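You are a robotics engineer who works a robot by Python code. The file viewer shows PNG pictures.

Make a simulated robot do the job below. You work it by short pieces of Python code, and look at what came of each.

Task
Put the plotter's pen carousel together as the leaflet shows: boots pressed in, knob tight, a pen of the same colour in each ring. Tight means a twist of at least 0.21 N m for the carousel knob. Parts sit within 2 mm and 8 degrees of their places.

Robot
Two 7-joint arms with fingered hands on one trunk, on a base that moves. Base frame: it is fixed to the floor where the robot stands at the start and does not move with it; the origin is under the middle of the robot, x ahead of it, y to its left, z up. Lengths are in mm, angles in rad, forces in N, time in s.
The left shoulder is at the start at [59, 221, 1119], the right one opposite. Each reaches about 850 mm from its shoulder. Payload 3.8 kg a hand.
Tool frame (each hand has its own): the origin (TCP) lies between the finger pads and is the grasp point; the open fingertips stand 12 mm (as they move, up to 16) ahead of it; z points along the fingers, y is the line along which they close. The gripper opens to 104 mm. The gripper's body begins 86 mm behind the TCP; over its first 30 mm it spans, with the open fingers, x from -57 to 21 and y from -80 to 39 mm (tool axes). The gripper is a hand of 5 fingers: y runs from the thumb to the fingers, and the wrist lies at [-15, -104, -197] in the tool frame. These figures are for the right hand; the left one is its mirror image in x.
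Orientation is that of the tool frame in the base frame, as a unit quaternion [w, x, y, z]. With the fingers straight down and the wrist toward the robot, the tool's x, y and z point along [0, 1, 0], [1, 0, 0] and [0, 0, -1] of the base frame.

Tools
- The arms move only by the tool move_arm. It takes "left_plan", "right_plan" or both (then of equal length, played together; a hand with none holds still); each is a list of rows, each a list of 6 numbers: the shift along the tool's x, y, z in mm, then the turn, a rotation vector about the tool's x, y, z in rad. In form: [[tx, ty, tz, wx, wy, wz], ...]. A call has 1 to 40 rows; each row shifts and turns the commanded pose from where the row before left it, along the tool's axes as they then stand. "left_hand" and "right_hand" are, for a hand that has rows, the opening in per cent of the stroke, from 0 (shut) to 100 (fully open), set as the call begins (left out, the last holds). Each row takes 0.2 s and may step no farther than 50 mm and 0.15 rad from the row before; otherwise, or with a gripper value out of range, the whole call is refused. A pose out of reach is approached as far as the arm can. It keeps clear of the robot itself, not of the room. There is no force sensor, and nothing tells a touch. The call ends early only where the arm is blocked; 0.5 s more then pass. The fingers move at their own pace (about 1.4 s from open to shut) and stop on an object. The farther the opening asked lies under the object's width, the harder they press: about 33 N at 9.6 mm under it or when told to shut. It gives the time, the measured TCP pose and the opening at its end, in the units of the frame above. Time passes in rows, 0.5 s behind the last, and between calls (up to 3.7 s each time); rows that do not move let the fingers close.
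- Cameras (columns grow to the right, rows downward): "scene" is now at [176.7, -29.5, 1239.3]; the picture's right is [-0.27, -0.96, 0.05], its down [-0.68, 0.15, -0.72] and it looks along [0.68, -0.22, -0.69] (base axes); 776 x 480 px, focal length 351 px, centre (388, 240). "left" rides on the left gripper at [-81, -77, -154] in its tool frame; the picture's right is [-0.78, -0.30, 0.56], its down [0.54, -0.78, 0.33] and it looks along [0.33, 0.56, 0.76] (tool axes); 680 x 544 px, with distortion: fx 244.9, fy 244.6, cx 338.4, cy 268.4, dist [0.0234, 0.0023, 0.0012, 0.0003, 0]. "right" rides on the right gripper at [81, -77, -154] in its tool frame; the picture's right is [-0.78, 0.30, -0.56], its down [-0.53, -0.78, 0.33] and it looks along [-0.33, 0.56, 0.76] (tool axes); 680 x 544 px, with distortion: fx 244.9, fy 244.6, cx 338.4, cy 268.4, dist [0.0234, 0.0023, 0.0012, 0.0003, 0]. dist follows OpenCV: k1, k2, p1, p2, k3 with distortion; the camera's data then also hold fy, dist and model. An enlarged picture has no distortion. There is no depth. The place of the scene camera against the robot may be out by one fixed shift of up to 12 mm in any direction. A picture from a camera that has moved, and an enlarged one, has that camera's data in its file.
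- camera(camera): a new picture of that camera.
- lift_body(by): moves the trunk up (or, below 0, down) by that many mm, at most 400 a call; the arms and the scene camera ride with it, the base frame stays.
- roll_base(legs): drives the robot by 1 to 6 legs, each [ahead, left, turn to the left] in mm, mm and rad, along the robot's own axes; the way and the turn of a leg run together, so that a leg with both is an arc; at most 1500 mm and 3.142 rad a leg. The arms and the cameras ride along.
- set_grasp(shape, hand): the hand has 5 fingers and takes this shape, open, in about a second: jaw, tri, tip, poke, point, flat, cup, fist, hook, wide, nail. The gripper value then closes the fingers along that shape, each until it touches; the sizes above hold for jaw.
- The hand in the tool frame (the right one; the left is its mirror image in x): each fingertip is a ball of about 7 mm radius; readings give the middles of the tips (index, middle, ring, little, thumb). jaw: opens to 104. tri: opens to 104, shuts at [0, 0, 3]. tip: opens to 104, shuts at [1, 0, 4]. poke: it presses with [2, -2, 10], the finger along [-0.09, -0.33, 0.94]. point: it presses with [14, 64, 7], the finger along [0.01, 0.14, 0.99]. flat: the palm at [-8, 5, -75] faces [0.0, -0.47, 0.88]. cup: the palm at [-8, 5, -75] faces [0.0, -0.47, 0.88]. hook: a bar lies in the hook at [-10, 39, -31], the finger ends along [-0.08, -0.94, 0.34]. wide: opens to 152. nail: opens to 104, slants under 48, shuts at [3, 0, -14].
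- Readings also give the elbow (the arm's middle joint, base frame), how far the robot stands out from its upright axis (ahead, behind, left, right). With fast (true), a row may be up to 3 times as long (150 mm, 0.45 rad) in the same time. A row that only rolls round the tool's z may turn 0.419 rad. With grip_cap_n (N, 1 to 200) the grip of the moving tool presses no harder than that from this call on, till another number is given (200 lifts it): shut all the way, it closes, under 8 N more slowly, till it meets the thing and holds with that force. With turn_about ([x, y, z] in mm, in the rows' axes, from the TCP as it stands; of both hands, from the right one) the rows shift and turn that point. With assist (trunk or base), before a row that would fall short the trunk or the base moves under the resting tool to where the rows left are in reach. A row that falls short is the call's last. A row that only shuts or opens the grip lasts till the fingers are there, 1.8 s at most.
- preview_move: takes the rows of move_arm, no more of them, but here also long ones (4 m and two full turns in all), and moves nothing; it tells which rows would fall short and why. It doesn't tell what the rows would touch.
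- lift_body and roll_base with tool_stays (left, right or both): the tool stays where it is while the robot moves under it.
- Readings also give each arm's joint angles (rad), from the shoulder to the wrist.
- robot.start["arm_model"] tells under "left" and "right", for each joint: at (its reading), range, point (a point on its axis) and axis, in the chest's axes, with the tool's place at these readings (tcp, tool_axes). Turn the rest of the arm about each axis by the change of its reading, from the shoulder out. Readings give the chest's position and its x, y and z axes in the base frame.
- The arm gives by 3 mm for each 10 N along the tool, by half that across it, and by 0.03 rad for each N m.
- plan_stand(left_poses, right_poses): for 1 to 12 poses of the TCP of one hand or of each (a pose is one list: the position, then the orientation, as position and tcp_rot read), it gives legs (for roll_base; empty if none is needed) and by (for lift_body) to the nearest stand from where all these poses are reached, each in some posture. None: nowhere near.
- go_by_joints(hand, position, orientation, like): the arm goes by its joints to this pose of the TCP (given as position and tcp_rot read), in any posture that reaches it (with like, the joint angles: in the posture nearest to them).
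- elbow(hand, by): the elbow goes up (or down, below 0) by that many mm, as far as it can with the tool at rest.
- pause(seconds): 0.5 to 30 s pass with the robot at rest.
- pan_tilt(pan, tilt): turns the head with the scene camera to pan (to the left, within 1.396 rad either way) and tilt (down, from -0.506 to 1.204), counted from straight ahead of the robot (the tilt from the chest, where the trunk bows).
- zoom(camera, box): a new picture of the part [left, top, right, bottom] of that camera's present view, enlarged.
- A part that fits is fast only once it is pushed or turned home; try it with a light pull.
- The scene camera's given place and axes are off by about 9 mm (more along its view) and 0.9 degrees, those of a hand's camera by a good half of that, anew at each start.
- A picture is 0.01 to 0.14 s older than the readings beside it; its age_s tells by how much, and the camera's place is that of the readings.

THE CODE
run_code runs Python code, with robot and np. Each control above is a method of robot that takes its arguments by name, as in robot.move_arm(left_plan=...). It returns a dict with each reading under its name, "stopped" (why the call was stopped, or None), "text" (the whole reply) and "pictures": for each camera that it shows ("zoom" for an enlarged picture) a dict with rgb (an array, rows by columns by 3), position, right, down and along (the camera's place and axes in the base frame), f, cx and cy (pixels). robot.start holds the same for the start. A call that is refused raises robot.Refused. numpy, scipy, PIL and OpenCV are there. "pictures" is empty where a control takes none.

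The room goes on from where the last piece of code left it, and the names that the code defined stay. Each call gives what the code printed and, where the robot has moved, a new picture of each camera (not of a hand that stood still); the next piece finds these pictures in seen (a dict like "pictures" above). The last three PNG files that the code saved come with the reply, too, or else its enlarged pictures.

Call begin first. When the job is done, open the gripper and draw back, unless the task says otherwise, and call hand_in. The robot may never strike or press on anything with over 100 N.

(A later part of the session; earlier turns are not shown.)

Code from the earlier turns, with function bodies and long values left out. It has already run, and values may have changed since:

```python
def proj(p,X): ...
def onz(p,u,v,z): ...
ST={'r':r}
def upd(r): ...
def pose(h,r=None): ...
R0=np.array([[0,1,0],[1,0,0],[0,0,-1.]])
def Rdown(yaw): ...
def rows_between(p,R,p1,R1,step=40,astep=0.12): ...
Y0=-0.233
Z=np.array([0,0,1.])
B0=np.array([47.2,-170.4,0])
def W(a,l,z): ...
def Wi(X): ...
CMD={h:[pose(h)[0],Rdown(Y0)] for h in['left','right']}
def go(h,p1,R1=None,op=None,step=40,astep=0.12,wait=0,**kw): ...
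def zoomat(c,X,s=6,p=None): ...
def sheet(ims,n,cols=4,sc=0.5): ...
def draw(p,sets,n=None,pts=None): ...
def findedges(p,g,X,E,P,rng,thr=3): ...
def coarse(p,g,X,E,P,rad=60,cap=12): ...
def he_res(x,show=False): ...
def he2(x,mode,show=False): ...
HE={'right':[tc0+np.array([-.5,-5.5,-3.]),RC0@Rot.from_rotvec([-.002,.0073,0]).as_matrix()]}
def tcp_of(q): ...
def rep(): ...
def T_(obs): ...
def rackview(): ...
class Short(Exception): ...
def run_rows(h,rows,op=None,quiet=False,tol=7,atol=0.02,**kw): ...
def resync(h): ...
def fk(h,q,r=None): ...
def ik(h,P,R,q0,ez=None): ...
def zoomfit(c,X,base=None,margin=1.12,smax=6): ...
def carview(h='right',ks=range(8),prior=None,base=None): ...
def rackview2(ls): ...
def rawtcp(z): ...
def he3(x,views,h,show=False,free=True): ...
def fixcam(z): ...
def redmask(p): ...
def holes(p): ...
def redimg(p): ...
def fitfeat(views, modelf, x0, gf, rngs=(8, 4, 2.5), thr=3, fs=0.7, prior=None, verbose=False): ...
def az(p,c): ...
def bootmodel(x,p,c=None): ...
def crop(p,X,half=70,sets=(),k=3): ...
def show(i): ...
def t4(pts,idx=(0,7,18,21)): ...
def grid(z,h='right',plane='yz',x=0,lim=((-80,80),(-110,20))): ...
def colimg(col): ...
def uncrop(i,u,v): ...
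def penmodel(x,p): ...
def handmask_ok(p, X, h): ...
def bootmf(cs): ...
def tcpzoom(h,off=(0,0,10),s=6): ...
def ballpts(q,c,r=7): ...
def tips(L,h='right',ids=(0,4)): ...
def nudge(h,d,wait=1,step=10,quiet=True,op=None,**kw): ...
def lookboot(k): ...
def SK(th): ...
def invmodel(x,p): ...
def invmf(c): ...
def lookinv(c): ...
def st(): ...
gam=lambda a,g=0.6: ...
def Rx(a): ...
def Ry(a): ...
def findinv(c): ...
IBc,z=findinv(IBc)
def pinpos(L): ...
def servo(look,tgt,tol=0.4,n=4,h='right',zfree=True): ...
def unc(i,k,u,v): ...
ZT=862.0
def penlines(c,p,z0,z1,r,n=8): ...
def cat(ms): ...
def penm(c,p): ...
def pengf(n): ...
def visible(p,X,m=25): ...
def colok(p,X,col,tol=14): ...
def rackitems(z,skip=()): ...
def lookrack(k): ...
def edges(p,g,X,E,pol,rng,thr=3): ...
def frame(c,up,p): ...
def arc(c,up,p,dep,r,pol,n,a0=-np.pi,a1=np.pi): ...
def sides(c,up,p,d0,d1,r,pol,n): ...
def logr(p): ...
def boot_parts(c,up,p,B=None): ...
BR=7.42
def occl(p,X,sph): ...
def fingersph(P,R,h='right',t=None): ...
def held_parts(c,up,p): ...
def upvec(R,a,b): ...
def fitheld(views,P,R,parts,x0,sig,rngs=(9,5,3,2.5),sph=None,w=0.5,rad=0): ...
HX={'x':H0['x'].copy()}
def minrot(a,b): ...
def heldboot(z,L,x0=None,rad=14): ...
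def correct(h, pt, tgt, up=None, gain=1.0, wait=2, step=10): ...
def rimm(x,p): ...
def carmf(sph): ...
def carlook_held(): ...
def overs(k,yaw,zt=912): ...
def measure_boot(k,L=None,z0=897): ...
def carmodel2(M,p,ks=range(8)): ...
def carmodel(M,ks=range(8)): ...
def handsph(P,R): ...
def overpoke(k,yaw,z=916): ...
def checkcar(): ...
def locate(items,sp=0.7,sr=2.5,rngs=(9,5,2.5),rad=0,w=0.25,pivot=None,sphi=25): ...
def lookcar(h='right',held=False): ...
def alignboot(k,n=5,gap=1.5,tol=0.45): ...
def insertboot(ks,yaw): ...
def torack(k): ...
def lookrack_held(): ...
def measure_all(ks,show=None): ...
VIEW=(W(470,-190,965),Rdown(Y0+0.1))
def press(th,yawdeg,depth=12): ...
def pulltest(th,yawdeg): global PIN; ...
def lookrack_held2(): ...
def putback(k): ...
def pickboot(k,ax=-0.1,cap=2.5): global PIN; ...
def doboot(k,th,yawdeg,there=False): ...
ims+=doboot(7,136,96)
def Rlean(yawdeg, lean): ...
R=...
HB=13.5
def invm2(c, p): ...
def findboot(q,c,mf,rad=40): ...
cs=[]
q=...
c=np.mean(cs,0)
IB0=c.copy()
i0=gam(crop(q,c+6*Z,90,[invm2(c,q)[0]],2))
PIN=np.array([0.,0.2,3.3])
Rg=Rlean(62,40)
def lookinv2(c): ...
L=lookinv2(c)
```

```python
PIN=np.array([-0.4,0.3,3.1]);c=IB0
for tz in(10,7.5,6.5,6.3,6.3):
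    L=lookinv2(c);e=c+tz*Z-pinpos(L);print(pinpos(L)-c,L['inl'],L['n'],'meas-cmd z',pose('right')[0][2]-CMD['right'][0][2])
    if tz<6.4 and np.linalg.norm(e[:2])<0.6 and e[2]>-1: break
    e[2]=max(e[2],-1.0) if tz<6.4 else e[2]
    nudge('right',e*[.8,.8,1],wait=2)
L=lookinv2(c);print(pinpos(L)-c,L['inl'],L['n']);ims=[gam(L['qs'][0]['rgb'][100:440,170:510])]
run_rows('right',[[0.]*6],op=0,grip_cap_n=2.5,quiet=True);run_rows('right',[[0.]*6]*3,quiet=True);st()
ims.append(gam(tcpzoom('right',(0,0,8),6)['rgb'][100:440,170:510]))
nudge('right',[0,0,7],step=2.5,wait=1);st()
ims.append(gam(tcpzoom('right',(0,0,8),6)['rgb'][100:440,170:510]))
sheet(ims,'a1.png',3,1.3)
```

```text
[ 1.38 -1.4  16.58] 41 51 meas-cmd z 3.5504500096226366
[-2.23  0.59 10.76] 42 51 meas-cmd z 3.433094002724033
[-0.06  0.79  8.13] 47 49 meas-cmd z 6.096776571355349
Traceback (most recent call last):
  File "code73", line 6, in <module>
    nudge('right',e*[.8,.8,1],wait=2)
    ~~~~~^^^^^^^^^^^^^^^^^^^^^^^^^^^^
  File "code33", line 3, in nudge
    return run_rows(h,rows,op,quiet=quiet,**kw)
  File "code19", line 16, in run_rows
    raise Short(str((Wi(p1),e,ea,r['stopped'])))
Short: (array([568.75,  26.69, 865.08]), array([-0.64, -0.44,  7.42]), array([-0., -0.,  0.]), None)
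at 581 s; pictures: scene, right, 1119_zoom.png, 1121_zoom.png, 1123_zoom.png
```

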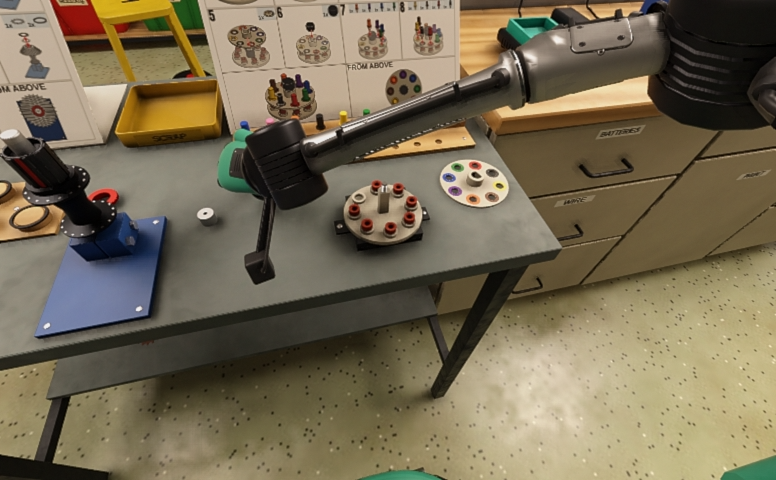

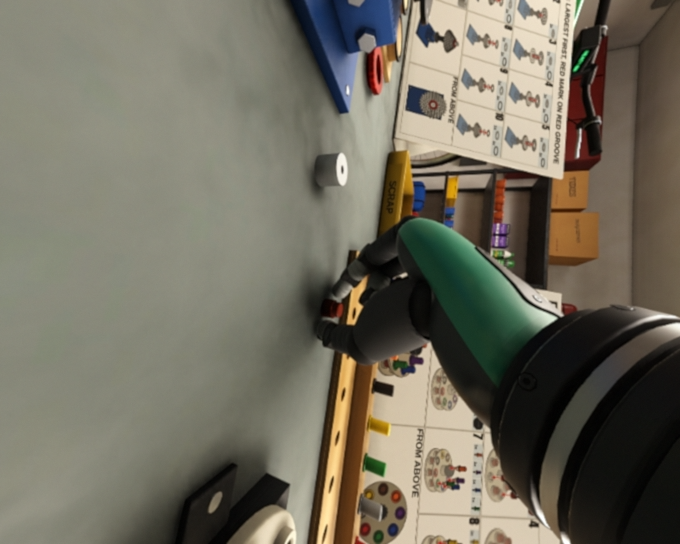

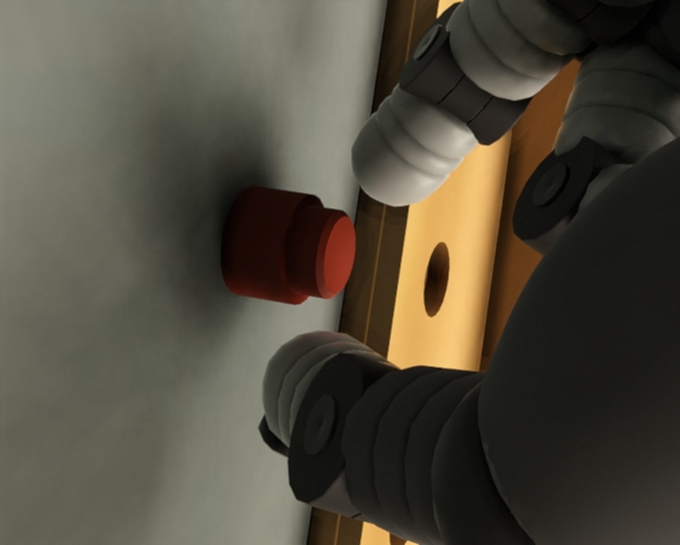

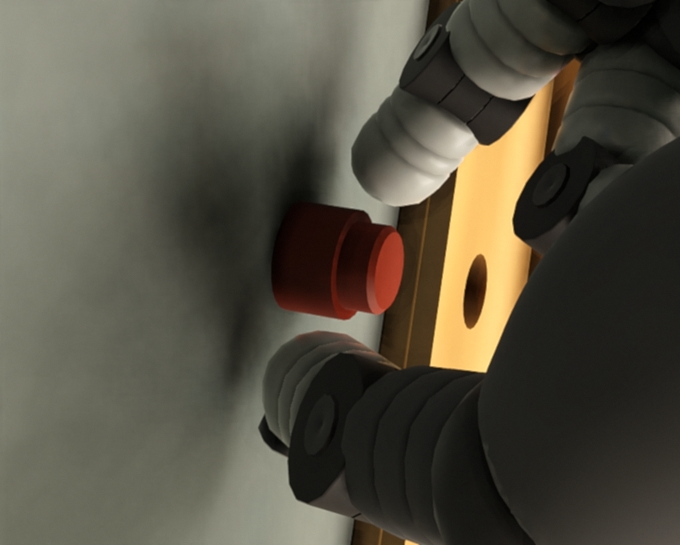

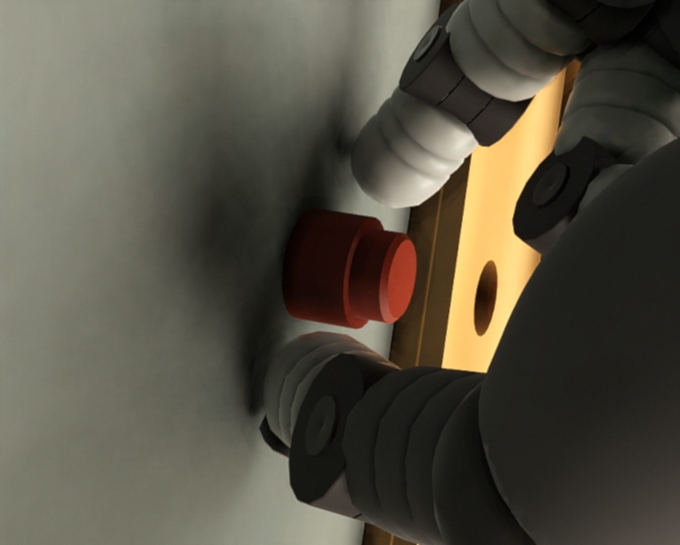

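```python
CMD['right'][0][2]+=3.5
nudge('right',[0,0,4.5],wait=2)
for i in range(4):
    L=lookinv2(c);e=c+8.6*Z-pinpos(L);print(pinpos(L)-c,L['inl'],L['n'],'meas-cmd z',pose('right')[0][2]-CMD['right'][0][2])
    if np.linalg.norm(e[:2])<0.7 and e[2]>-0.5: break
    e[2]=max(e[2],-1.0);nudge('right',e*[.7,.7,1],wait=2)
ims=[gam(L['qs'][0]['rgb'][100:440,170:510])]
run_rows('right',[[0.]*6],op=0,grip_cap_n=2.5,quiet=True);run_rows('right',[[0.]*6]*3,quiet=True);st()
ims.append(gam(tcpzoom('right',(0,0,8),6)['rgb'][100:440,170:510]))
nudge('right',[0,0,7],step=2.5,wait=1);st()
ims.append(gam(tcpzoom('right',(0,0,8),6)['rgb'][100:440,170:510]))
sheet(ims,'a1.png',3,1.3)
```

```text
[ 0.12 -0.89 10.12] 40 51 meas-cmd z 0.7231783232657563
[0.98 0.16 9.7 ] 45 50 meas-cmd z 0.823178323265779
[ 0.22 -0.54  8.19] 44 50 meas-cmd z -0.07682167673419826
585.0 12.6 [1.8, 10.8, 4.0] [-8.8, -3.6, -51.1] [-0.2, -14.0, 3.1]
585.9 12.6 [1.8, 10.8, 4.0] [-8.8, -3.6, -51.1] [-0.2, -14.0, 3.1]
at 586 s; pictures: scene, right, a1.png
```

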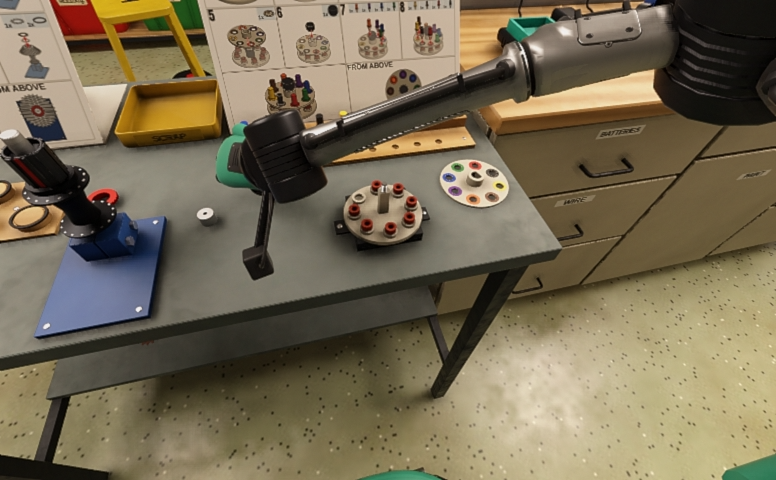

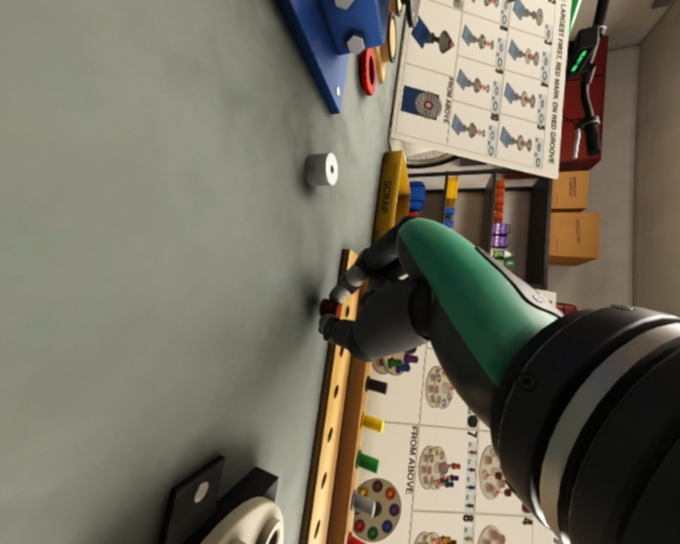

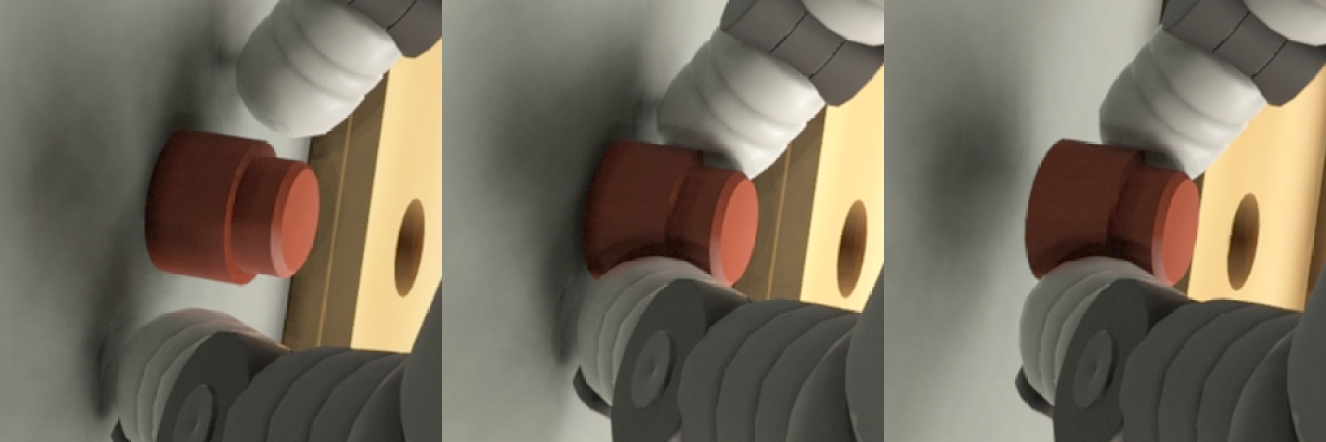

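```python
S2=W(505,45,ZT)
R1=Rlean(25,5);R2=Rlean(25,-36)
p,R=CMD['right'];p1=S2+18*Z-R1@PIN;p2=S2+18*Z-R2@PIN
run_rows('right',rows_between(p,R,p1,R1,20,0.13)+rows_between(p1,R1,p2,R2,20,0.13)+[[0.]*6]);st()
z=tcpzoom('right',(0,0,8),6);z2=zoomat('scene',S2+20*Z,4)
zl=zoomat('left',S2+20*Z,5)
```

```text
right cmd [505.36  43.52 882.74] err [0.21 0.2  0.16] mrad [-4.  2.  1.] open 12.6 q [ 1.58  0.72 -1.64  1.8   1.42 -0.56  0.87]
588.9 12.6 [1.8, 10.8, 4.0] [-8.8, -3.6, -51.1] [-0.2, -14.0, 3.1]
at 589 s; pictures: scene, right, 1139_zoom.png, 1141_zoom.png, 1143_zoom.png
```

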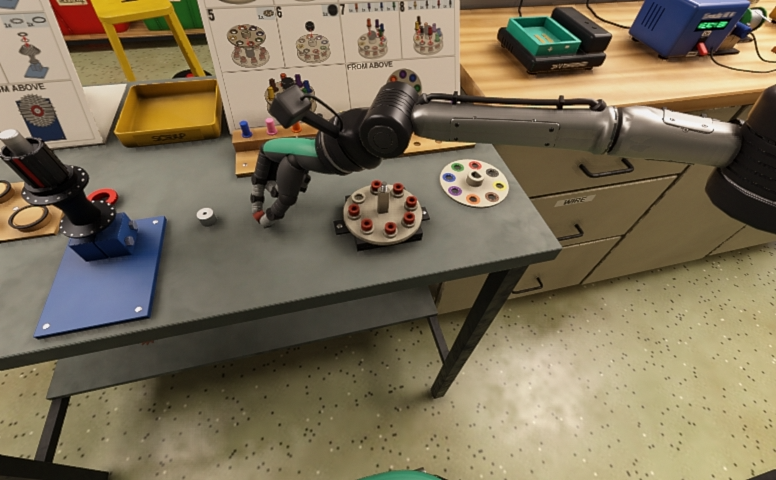

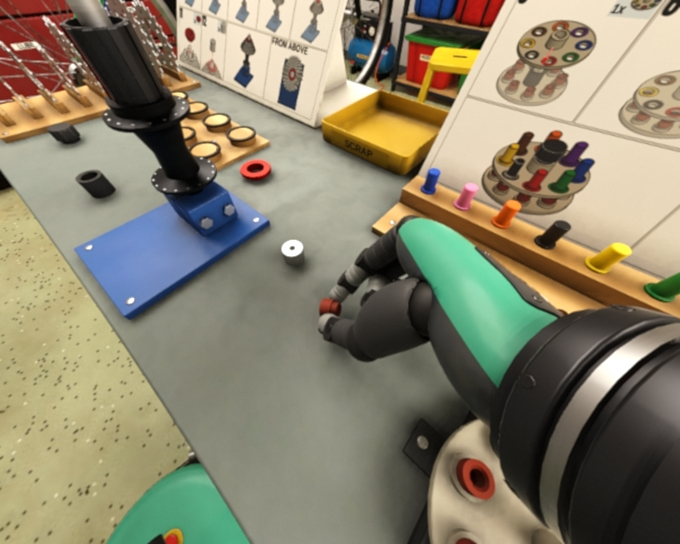

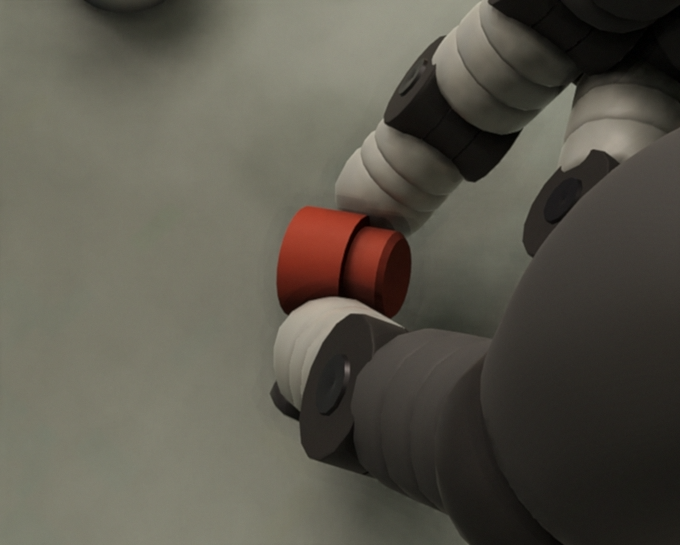

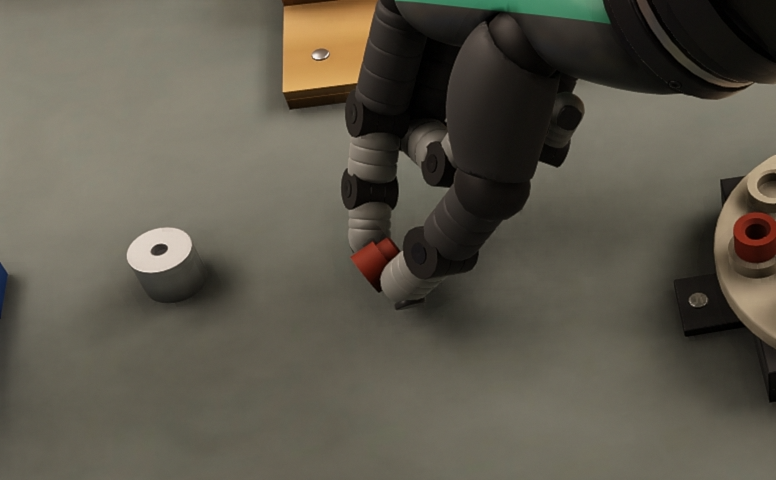

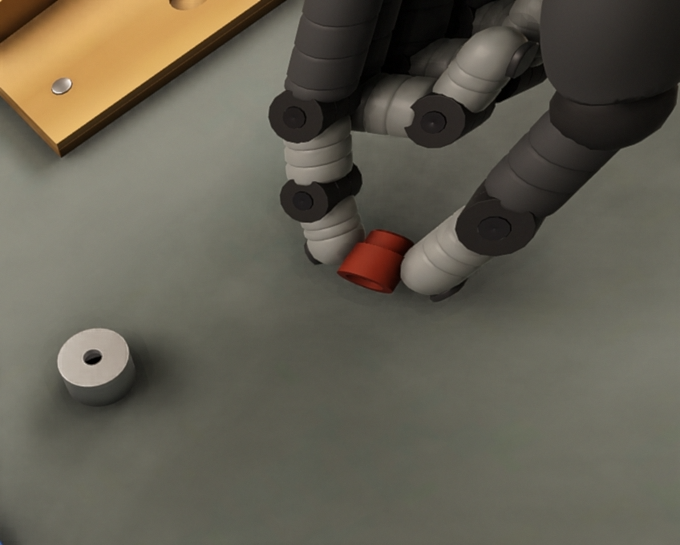

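```python
nudge('right',[0,0,-7],step=2.5,wait=2,quiet=False)
nudge('right',[0,0,-2.2],step=2.5,wait=2,quiet=False)
ims=[gam(tcpzoom('right',(0,0,8),6)['rgb'][100:440,170:510])]
run_rows('right',[[0.]*6]*8,op=17,quiet=True);st()
ims.append(gam(tcpzoom('right',(0,0,8),6)['rgb'][100:440,170:510]))
run_rows('right',[[0.]*6]*6,op=24,quiet=True);st()
ims.append(gam(tcpzoom('right',(0,0,8),6)['rgb'][100:440,170:510]))
nudge('right',[0,0,25],step=5,wait=2)
zl=zoomat('left',S2+8*Z,6);ims.append(zl['rgb'][100:440,170:510])
sheet(ims,'a1.png',4,1)
```

```text
right cmd [505.36  43.52 875.74] err [ 1.66 -1.61 -0.14] mrad [-6.  3.  2.] open 12.6 q [ 1.57  0.72 -1.65  1.79  1.41 -0.56  0.87]
right cmd [505.36  43.52 873.54] err [-0.28 -1.66  0.46] mrad [-6.  3.  2.] open 12.5 q [ 1.57  0.72 -1.65  1.79  1.41 -0.55  0.87]
593.0 17.4 [0.5, 15.7, 4.0] [-8.9, -4.0, -48.5] [-0.2, -17.3, 2.8]
594.6 24.8 [-0.6, 18.7, 4.1] [-9.2, -3.5, -46.8] [0.1, -19.7, 2.6]
at 596 s; pictures: scene, right, a1.png
```

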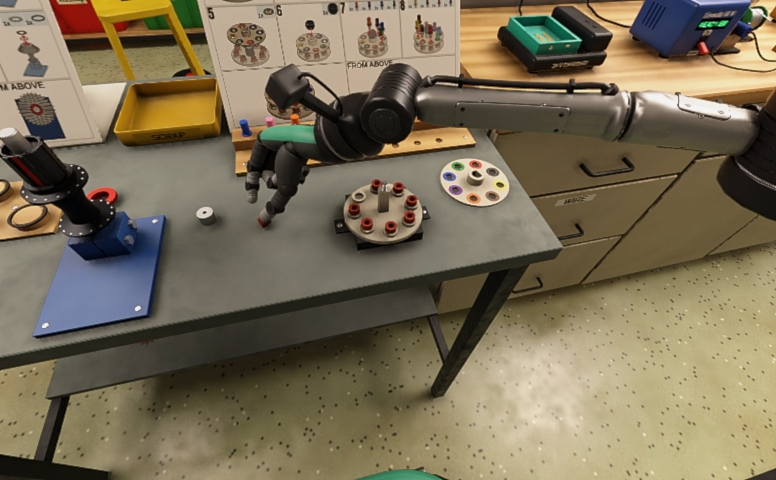

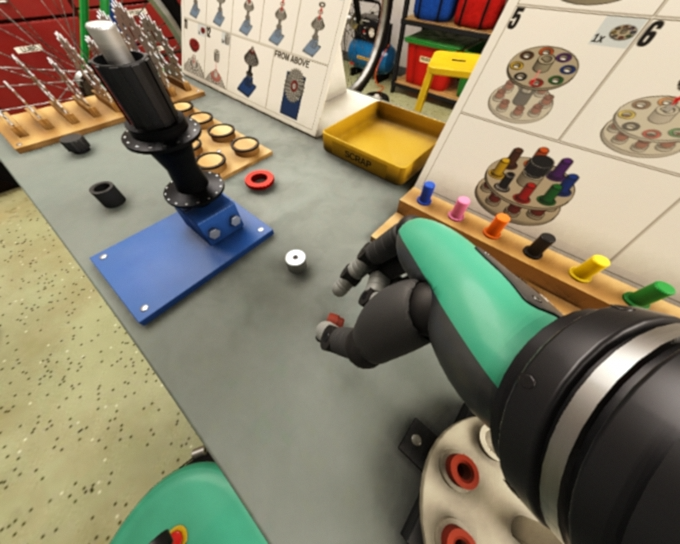

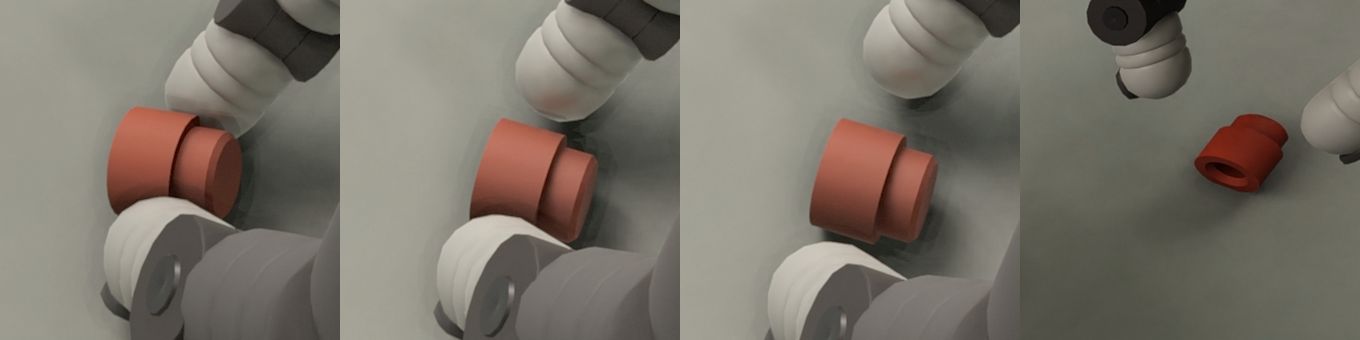

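```python
def lying(x,p):
    c=np.array([x[0],x[1],ZT+BR]);up=np.array([np.cos(x[2]),np.sin(x[2]),0])
    return cat([arc(c,up,p,0,BR,1,26,-1.5,1.5),sides(c,up,p,0.6,8.4,BR,1,10),arc(c,up,p,HB-0.7,5.9,1,16,np.pi-1.0,np.pi+1.0)])
def fitlying(qs,x0):
    q=qs[0];X,E,P=lying(x0,q);_,dx,dy=coarse(q,redimg(q),X,E[:,:3],P,60)
    c=np.array([x0[0],x0[1],ZT+BR]);u=proj(q,c);c=onz(q,u[0]+dx,u[1]+dy,c[2])
    x,md,n,O=fitfeat(qs,lying,[c[0],c[1],x0[2]],redimg,rngs=(12,8,4,3));print('lying',Wi([x[0],x[1],0])[:2],np.degrees(x[2]-Y0).round(1),round(md,2),n);return x
x=np.r_[S2[:2],Y0+np.radians(112)];xs=[];ims=[]
for ln,dz in((-10,45),(10,35)):
    Rg=Rlean(22,ln);go('right',S2+dz*Z+[-8,0,0],Rg,wait=2,quiet=True,astep=0.1);q=fixcam(tcpzoom('right',(0,0,dz-8),6));x=fitlying([q],x);xs.append(x);ims.append(gam(crop(q,np.r_[x[:2],ZT+BR],100,[lying(x,q)[0]],2)))
sheet(ims,'a1.png',2,1)
```

```text
lying [502.06  49.5 ] 114.3 0.31 47
lying [500.13  50.81] 115.8 0.47 62
at 599 s; pictures: scene, right, a1.png
```

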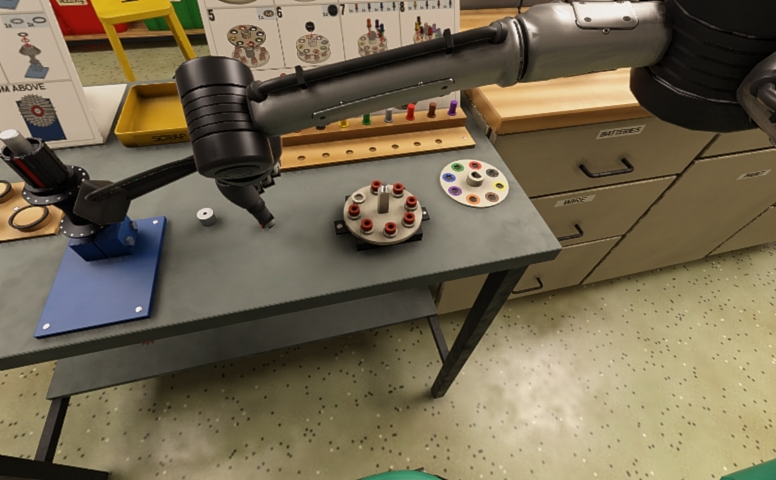

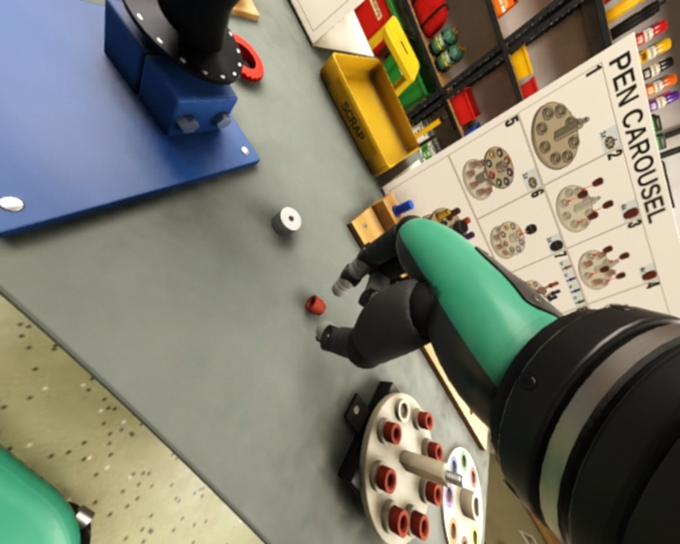

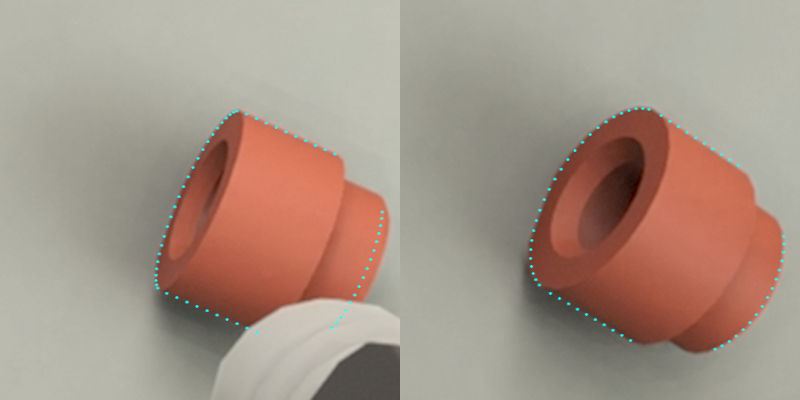

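```python
x=np.mean(xs,0);x[:2]=0.3*xs[0][:2]+0.7*xs[1][:2];LY=x.copy()
up=np.array([np.cos(x[2]),np.sin(x[2]),0]);cm=np.r_[x[:2],ZT+BR];gp=cm-4.3*up
yw=np.degrees(x[2]-Y0)-90;Rg=Rlean(yw,39)
def looklying():
    z=tcpzoom('right',(0,0,8),6);P,R=tcp_of(fixcam(z));sph=fingersph(P,R)
    def mk(i):
        def mf(p):
            X,E,Pp=boot_parts(cm,up,p)[i][0];ok=occl(p,X,sph);return X[ok],E[ok],Pp[ok]
        return mf
    return locate([(z,mk(0),redimg),(z,mk(1),lambda p:logr(p)*3)],rad=20,sp=0.7,sr=2)
go('right',gp+25*Z-Rg@PIN,Rg,op=22,wait=2,astep=0.1)
for tz in(8,3,1.2,1.0,1.0,1.0):
    L=looklying();e=gp+tz*Z-pinpos(L);print(pinpos(L)-gp,L['inl'],L['n'],L['dx'][:3],'meas-cmd z',(pose('right')[0][2]-CMD['right'][0][2]).round(1))
    if tz<1.1 and np.linalg.norm(e[:2])<0.8 and e[2]>-0.5: break
    e[2]=max(e[2],-0.8) if tz<1.1 else e[2]
    nudge('right',e*[.8,.8,1],wait=2)
ims=[gam(draw(L['qs'][0],[o[0] for o in L['O']])[100:440,170:510])]
run_rows('right',[[0.]*6],op=0,grip_cap_n=2.5,quiet=True);run_rows('right',[[0.]*6]*3,quiet=True);st()
ims.append(gam(tcpzoom('right',(0,0,8),6)['rgb'][100:440,170:510]))
nudge('right',[0,0,8],step=2.5,wait=1);st()
ims.append(gam(tcpzoom('right',(0,0,8),6)['rgb'][100:440,170:510]))
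sheet(ims,'a1.png',3,1.3)
```

```text
right cmd [501.3   48.44 896.58] err [ 0.51 -0.58 -0.58] mrad [-2. -2. -3.] open 23.4 q [ 1.99  0.01 -1.96  1.72  0.93 -1.54  1.14]
[ 0.74 -0.98 24.71] 77 93 [-0.22 -0.13  0.47] meas-cmd z -0.6
[-0.27 -1.08  6.93] 56 83 [-0.19 -0.24  0.77] meas-cmd z -1.5
[-0.5   0.53  4.16] 50 83 [0.38 0.5  0.42] meas-cmd z -0.1
[0.36 0.39 1.88] 44 79 [0.36 0.35 0.73] meas-cmd z -0.4
[0.64 0.48 1.43] 46 71 [0.43 0.33 0.69] meas-cmd z 0.0
605.9 9.9 [0.6, 10.2, 3.9] [-8.7, -4.5, -51.4] [-0.4, -14.5, 3.0]
607.0 9.9 [0.6, 10.2, 3.9] [-8.7, -4.5, -51.4] [-0.4, -14.5, 3.0]
at 607 s; pictures: scene, right, a1.png
```

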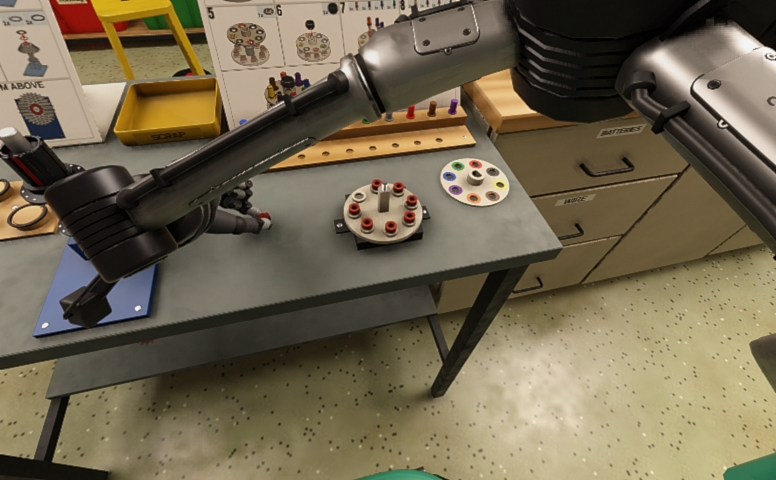

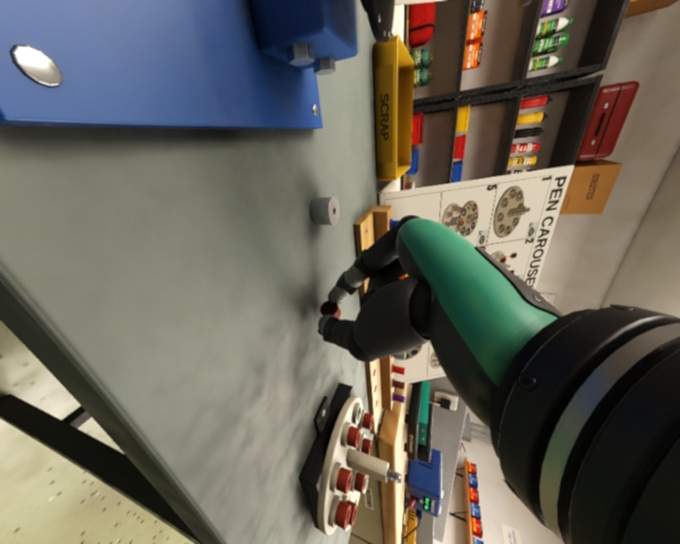

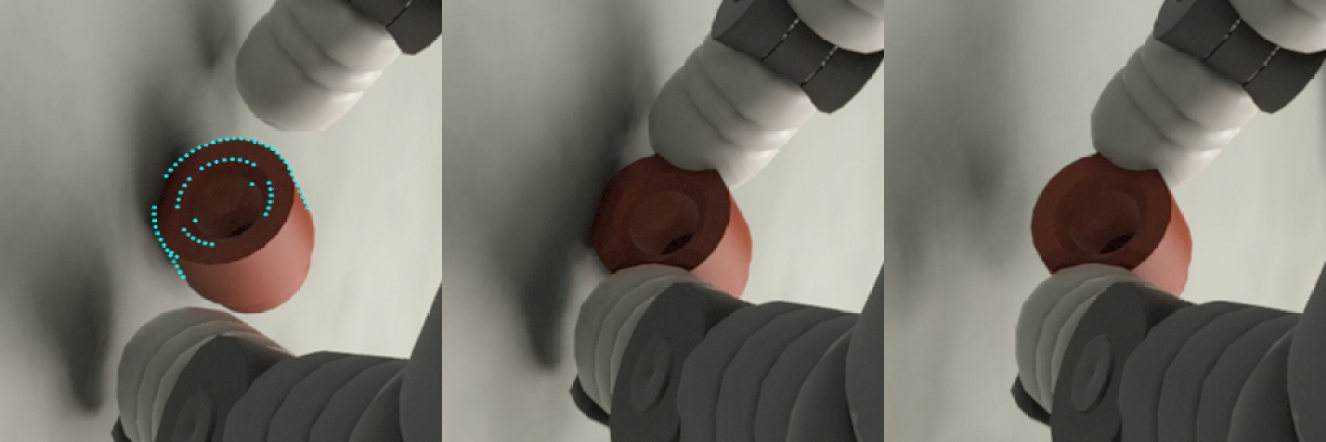

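```python
R2=Rlean(yw,-39);S3=np.r_[gp[:2],ZT]
p,R=CMD['right'];p2=S3+19*Z-R2@PIN
run_rows('right',rows_between(p,R,p2,R2,20,0.13)+[[0.]*6]);st()
q=fixcam(tcpzoom('right',(0,0,8),6));P,R=tcp_of(q)
upT=np.array([np.cos(np.radians(39)),0,-np.sin(np.radians(39))]);ct=PIN+3*upT+[0,-1.5,0]
H=fitheld([q],P,R,boot_parts,[ct[0],ct[1],ct[2],upT[0]/-upT[2],0],np.array([1.5,1.,1.5,.3,.2]),rad=16)
tip=H['c']-HB*H['up'];low=tip[2]-5.4*np.linalg.norm(H['up'][:2]);print(H['x'],'up',H['up'],H['inl'],H['n'],'lowest',low-ZT)
ims=[gam(crop(q,H['c']-4*H['up'],100,H['pts'][0],2))]
zl=zoomat('left',S3+12*Z,6);ims.append(zl['rgb'][70:470,140:540])
if H['up'][2]>0.93 and 3<low-ZT<11:
    nudge('right',[0,0,ZT-low-0.3],step=2,wait=2,quiet=False)
    zl=zoomat('left',S3+12*Z,6);ims.append(zl['rgb'][70:470,140:540])
    run_rows('right',[[0.]*6]*8,op=17,quiet=True);run_rows('right',[[0.]*6]*6,op=26,quiet=True);st()
    zl=zoomat('left',S3+12*Z,6);ims.append(zl['rgb'][70:470,140:540])
    nudge('right',[0,0,25],step=5,wait=2)
sheet(ims,'a1.png',4,0.85)
```

```text
right cmd [502.95  44.91 883.66] err [ 0.84 -1.51  0.24] mrad [ 2. -4. -2.] open 9.9 q [ 1.58  0.74 -1.67  1.8   1.49 -0.5   0.84]
609.7 9.9 [0.6, 10.2, 3.9] [-8.7, -4.5, -51.4] [-0.4, -14.5, 3.0]
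[ 3.85 -2.13  2.16  1.17 -0.03] up [-0.06  0.17  0.98] 91 95 lowest 7.990283725418749
right cmd [502.95  44.91 875.37] err [ 2.18 -0.68  1.23] mrad [ 2. -4. -2.] open 9.9 q [ 1.57  0.73 -1.67  1.79  1.48 -0.49  0.83]
615.3 24.1 [-0.2, 19.8, 4.7] [-8.0, -3.2, -48.2] [0.2, -22.5, 2.5]
at 617 s; pictures: scene, right, a1.png
```

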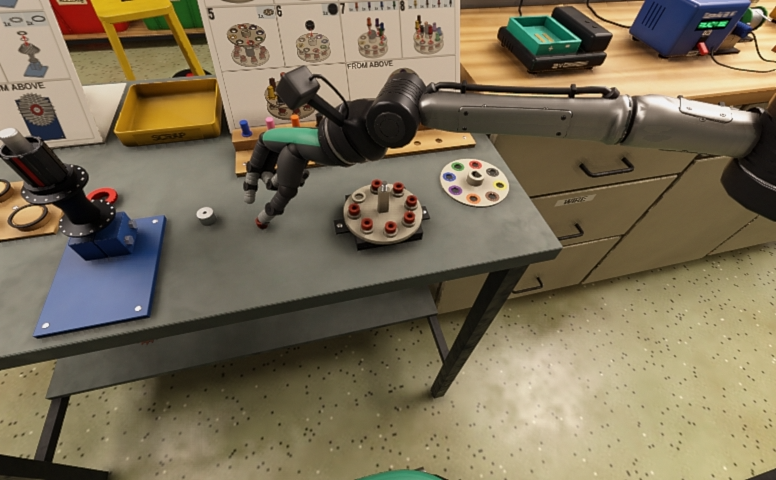

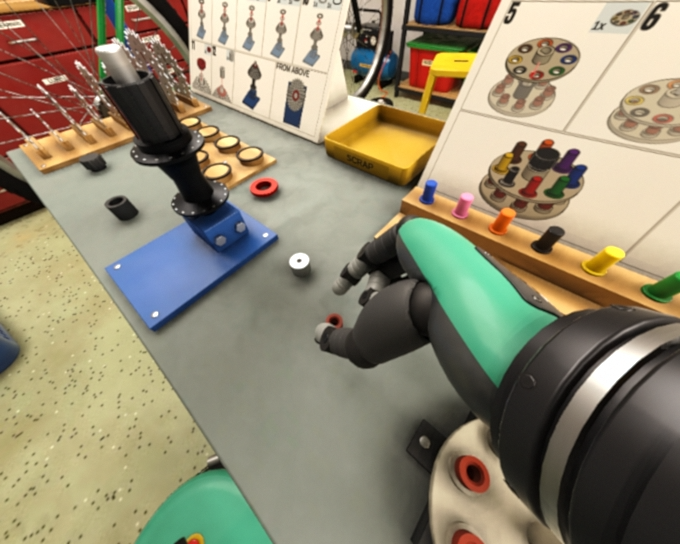

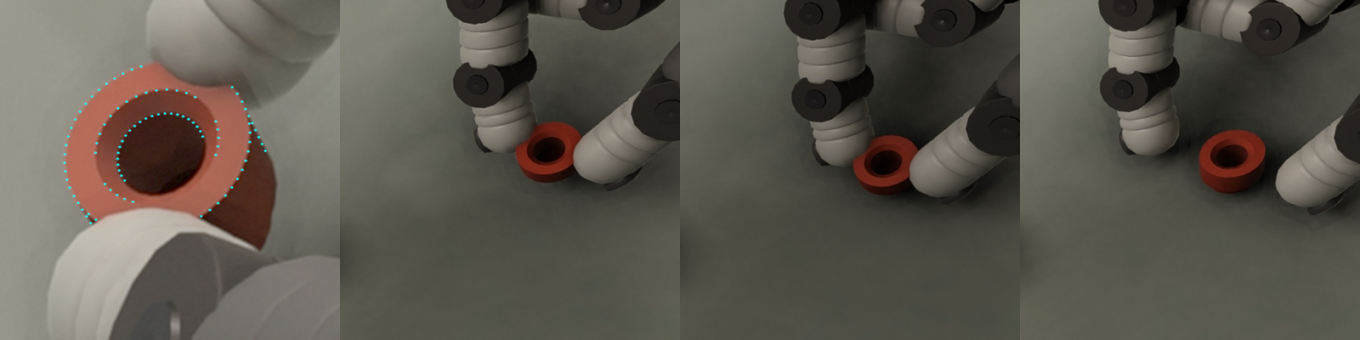

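```python
yaw=Y0+np.radians(6);Rg=Rdown(yaw);ct=S3+HB*Z
go('right',ct+35*Z,Rg,op=21,wait=2,astep=0.1)
def standm(c,p): return boot_parts(c,Z,p)[0][0]
def findstand(c):
    q=fixcam(tcpzoom('right',(0,0,25),6));X,E,P=standm(c,q);_,dx,dy=coarse(q,redimg(q),X,E[:,:3],P,70)
    u=proj(q,c);c=onz(q,u[0]+dx,u[1]+dy,c[2])
    H=fitheld([q],c,R0,boot_parts,[0,0,0,0,0],np.array([3,3,.05,.01,.01]),sph=[]);print(Wi(H['c']),H['inl'],H['n']);return H['c']
ct=findstand(ct)
def lookstand():
    z=tcpzoom('right',(0,0,8),6);P,R=tcp_of(fixcam(z));sph=fingersph(P,R)
    def mk(i):
        def mf(p):
            X,E,Pp=boot_parts(ct,Z,p)[i][0];ok=occl(p,X,sph);return X[ok],E[ok],Pp[ok]
        return mf
    return locate([(z,mk(0),redimg),(z,mk(1),lambda p:logr(p)*3)],rad=20,sp=0.7,sr=2)
PIN=np.array([-0.1,0.2,3.3])
L=lookstand();nudge('right',ct+7*Z-pinpos(L),wait=2)
for i in range(8):
    L=lookstand();e=ct-3.2*Z-pinpos(L);et=L['R'].T@e;print(et,L['inl'],L['n'])
    if abs(et[0])<0.55 and abs(et[1])<0.9 and abs(et[2])<0.7: break
    nudge('right',e*([.7,.7,1] if np.linalg.norm(e[:2])<1.5 else 1),wait=2)
run_rows('right',[[0.]*6],op=0,grip_cap_n=2.5,quiet=True);run_rows('right',[[0.]*6]*2,quiet=True);st()
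nudge('right',[0,0,5],step=2.5,wait=0)
HX['x']=np.array([0.,.3,.7,0,0]);L,H=lookrack_held();print('held',H['x'],H['med'].round(2),H['inl'])
ims=[gam(crop(H['q'],H['c']-4*H['up'],100,H['pts'][0],2))]
if H['inl']>45 and abs(H['x'][0])<1.7 and np.abs(H['x'][3:]).max()<0.14:
    ks=SK(46);overs(ks,yaw,914);ims+=insertboot(ks,yaw)
sheet(ims,'a1.png',3,1)
```

```text
right cmd [502.53  46.52 910.5 ] err [-0.53 -0.77 -0.4 ] mrad [ 4.  1. -3.] open 21.6 q [ 1.92  0.36 -1.78  1.86  1.03 -1.29  1.52]
[501.08  46.85 875.51] 116 117
[-0.77  0.82 10.91] 106 115
[-1.08 -1.42 -1.73] 111 118
[ 0.05 -0.56  0.26] 116 118
623.5 6.8 [1.4, 13.2, 4.6] [-9.0, -2.7, -50.3] [0.1, -12.1, 3.2]
held [0.14 0.08 0.65 0.01 0.  ] 0.16 77
right cmd [509.47 -88.35 914.  ] err [ 0.49 -1.22 -0.9 ] mrad [-3. -3. -3.] open 6.8 q [ 1.93  0.81 -1.82  2.08  1.   -1.19  1.32]
 t 626.8 e [-1.07  1.6  -9.14] up [ 0.07 -0.02] x [-0.04  0.48  0.73 -0.01  0.07] 75 car 0.35 153 182
 t 627.7 e [ 0.12 -0.1   0.  ] up [ 0.01 -0.  ] x [ 0.    0.41  0.61 -0.01  0.08] 72 car 0.3 127 145
  tip [-0.13  0.23 -0.07] up [0.   0.02] [-0.3   0.55  0.35  0.01  0.07] 71
  tip [-0.29  0.12 -0.79] up [0.   0.03] [-0.4   0.73  0.23  0.02  0.07] 70
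  tip [-0.14 -0.03 -4.34] up [0.01 0.01] [-0.92  0.9  -0.27 -0.01  0.08] 70
at 635 s; pictures: scene, right, a1.png
```

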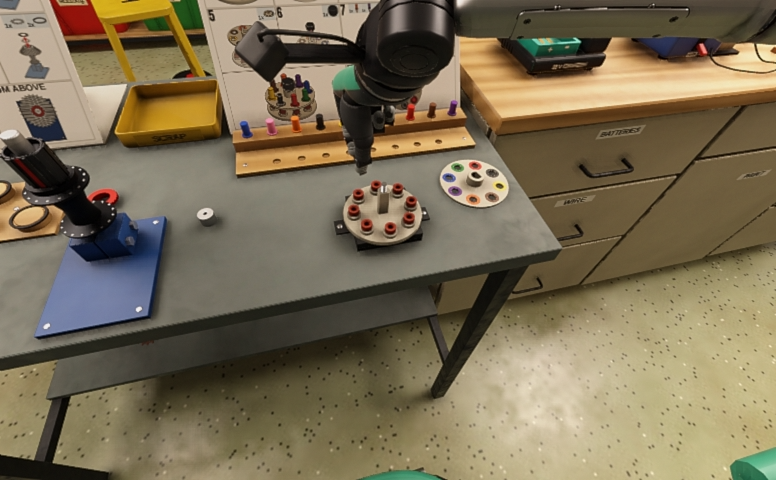

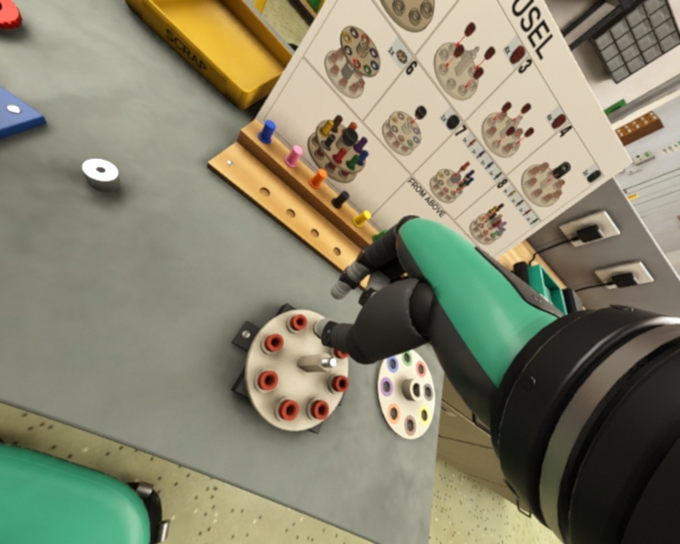

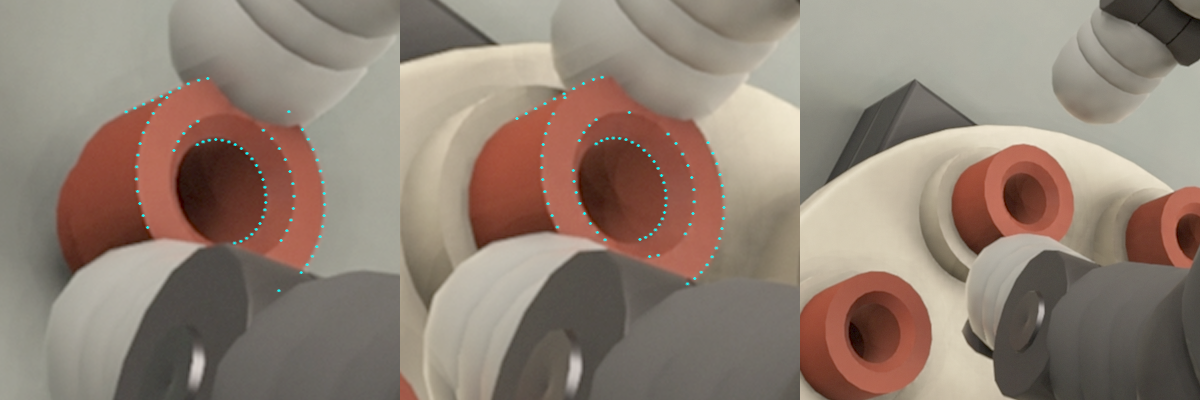

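```python
go('right',*VIEW,wait=2);ims=measure_all([4,6,0,2])
r=upd(robot.set_grasp(shape='poke',hand='right'))
ims2=[press(226,-10),press(316,30),press(46,0),press(136,91)]
go('right',*VIEW,wait=2);ims3=measure_all([4,6,0,2,3,5,7,1])
sheet(ims2+ims3,'a1.png',4,1)
```

```text
right cmd [ 470. -190.  965.] err [ 2.66  3.39 -2.1 ] mrad [-2. -1.  3.] open 17.5 q [ 2.02  1.21 -1.76  2.28  1.15 -1.22  1.06]
boot 4 top [-0.27 -0.13  8.94] up [-0.02  0.02] 0.25 126 126
boot 6 top [-0.06 -0.17  9.73] up [-0.02  0.02] 0.2 109 115
boot 0 top [-0.02  0.05  9.27] up [-0.03 -0.  ] 0.2 113 118
boot 2 top [-0.18  0.38  9.56] up [-0.02 -0.  ] 0.29 126 128
right cmd [ 451.05 -146.94  916.  ] err [ 0.86 -0.29  0.1 ] mrad [ 2. -3. -0.] open 0.1 q [ 1.96  1.   -1.84  2.33  0.95 -1.41  1.59]
  e [-1.57  0.96 -7.19] 0.34 173 201
  e [ 0.26 -0.12 -0.19] 0.3 163 194
 pressed: give 8.103478711706543 ball [ 2.3  -0.83 12.14] [1.9, -1.2, 2.7]
right cmd [ 508.93 -147.44  916.  ] err [0.91 0.38 0.4 ] mrad [ 4. -1.  0.] open 0.1 q [ 1.93  1.08 -1.81  2.06  1.28 -0.89  0.58]
  e [-1.52 -0.21 -8.16] 0.27 244 251
  e [-0.26 -0.22  0.29] 0.27 232 243
 pressed: give 8.410054211555803 ball [ 0.52  0.78 12.42] [1.8, -1.4, 2.3]
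right cmd [506.58 -89.58 916.  ] err [ 0.85 -0.59 -0.1 ] mrad [ 2.  1. -1.] open 0.1 q [ 1.99  0.78 -1.86  2.08  1.02 -1.24  1.45]
  e [-1.27  0.74 -7.35] 0.22 124 146
  e [-0.35  0.22  0.44] 0.26 116 136
 pressed: give 8.434049087572816 ball [ 0.82  0.78 12.46] [2.4, -1.0, 3.3]
right cmd [454.18 -91.92 916.  ] err [ 1.69 -0.11  0.2 ] mrad [-0. -2. -5.] open 0.1 q [ 1.75  0.95 -1.62  1.87  2.01 -1.03 -0.79]
  e [-0.08  1.55 -7.5 ] 0.22 151 173
  e [ 0.8  -0.22 -2.  ] 0.19 154 173
  e [-0.51  0.28  0.61] 0.19 145 164
 pressed: give 8.515144217593502 ball [ 1.84  2.61 12.52] [2.9, -0.9, 1.6]
right cmd [ 470. -190.  965.] err [-0.6  -1.49  0.8 ] mrad [-2. -1. -4.] open 0.1 q [ 1.96  1.23 -1.66  2.29  1.16 -1.25  1.04]
boot 4 top [-0.08  0.04  9.32] up [-0.01  0.01] 0.27 128 128
boot 6 top [-0.   -0.01  9.18] up [-0.02  0.01] 0.19 111 115
boot 0 top [-0.02  0.03  9.24] up [-0.03 -0.  ] 0.21 114 118
boot 2 top [-0.14  0.    9.55] up [-0.02 -0.  ] 0.31 128 128
boot 3 top [-0.15  0.04  9.59] up [-0.02  0.01] 0.27 128 128
boot 5 top [-0.02  0.01  9.1 ] up [-0.01  0.01] 0.15 116 116
boot 7 top [-0.01  0.01  9.25] up [-0.03  0.01] 0.19 116 116
boot 1 top [-0.06  0.03  9.26] up [-0.02 -0.  ] 0.22 120 120
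at 676 s; pictures: scene, right, a1.png
```

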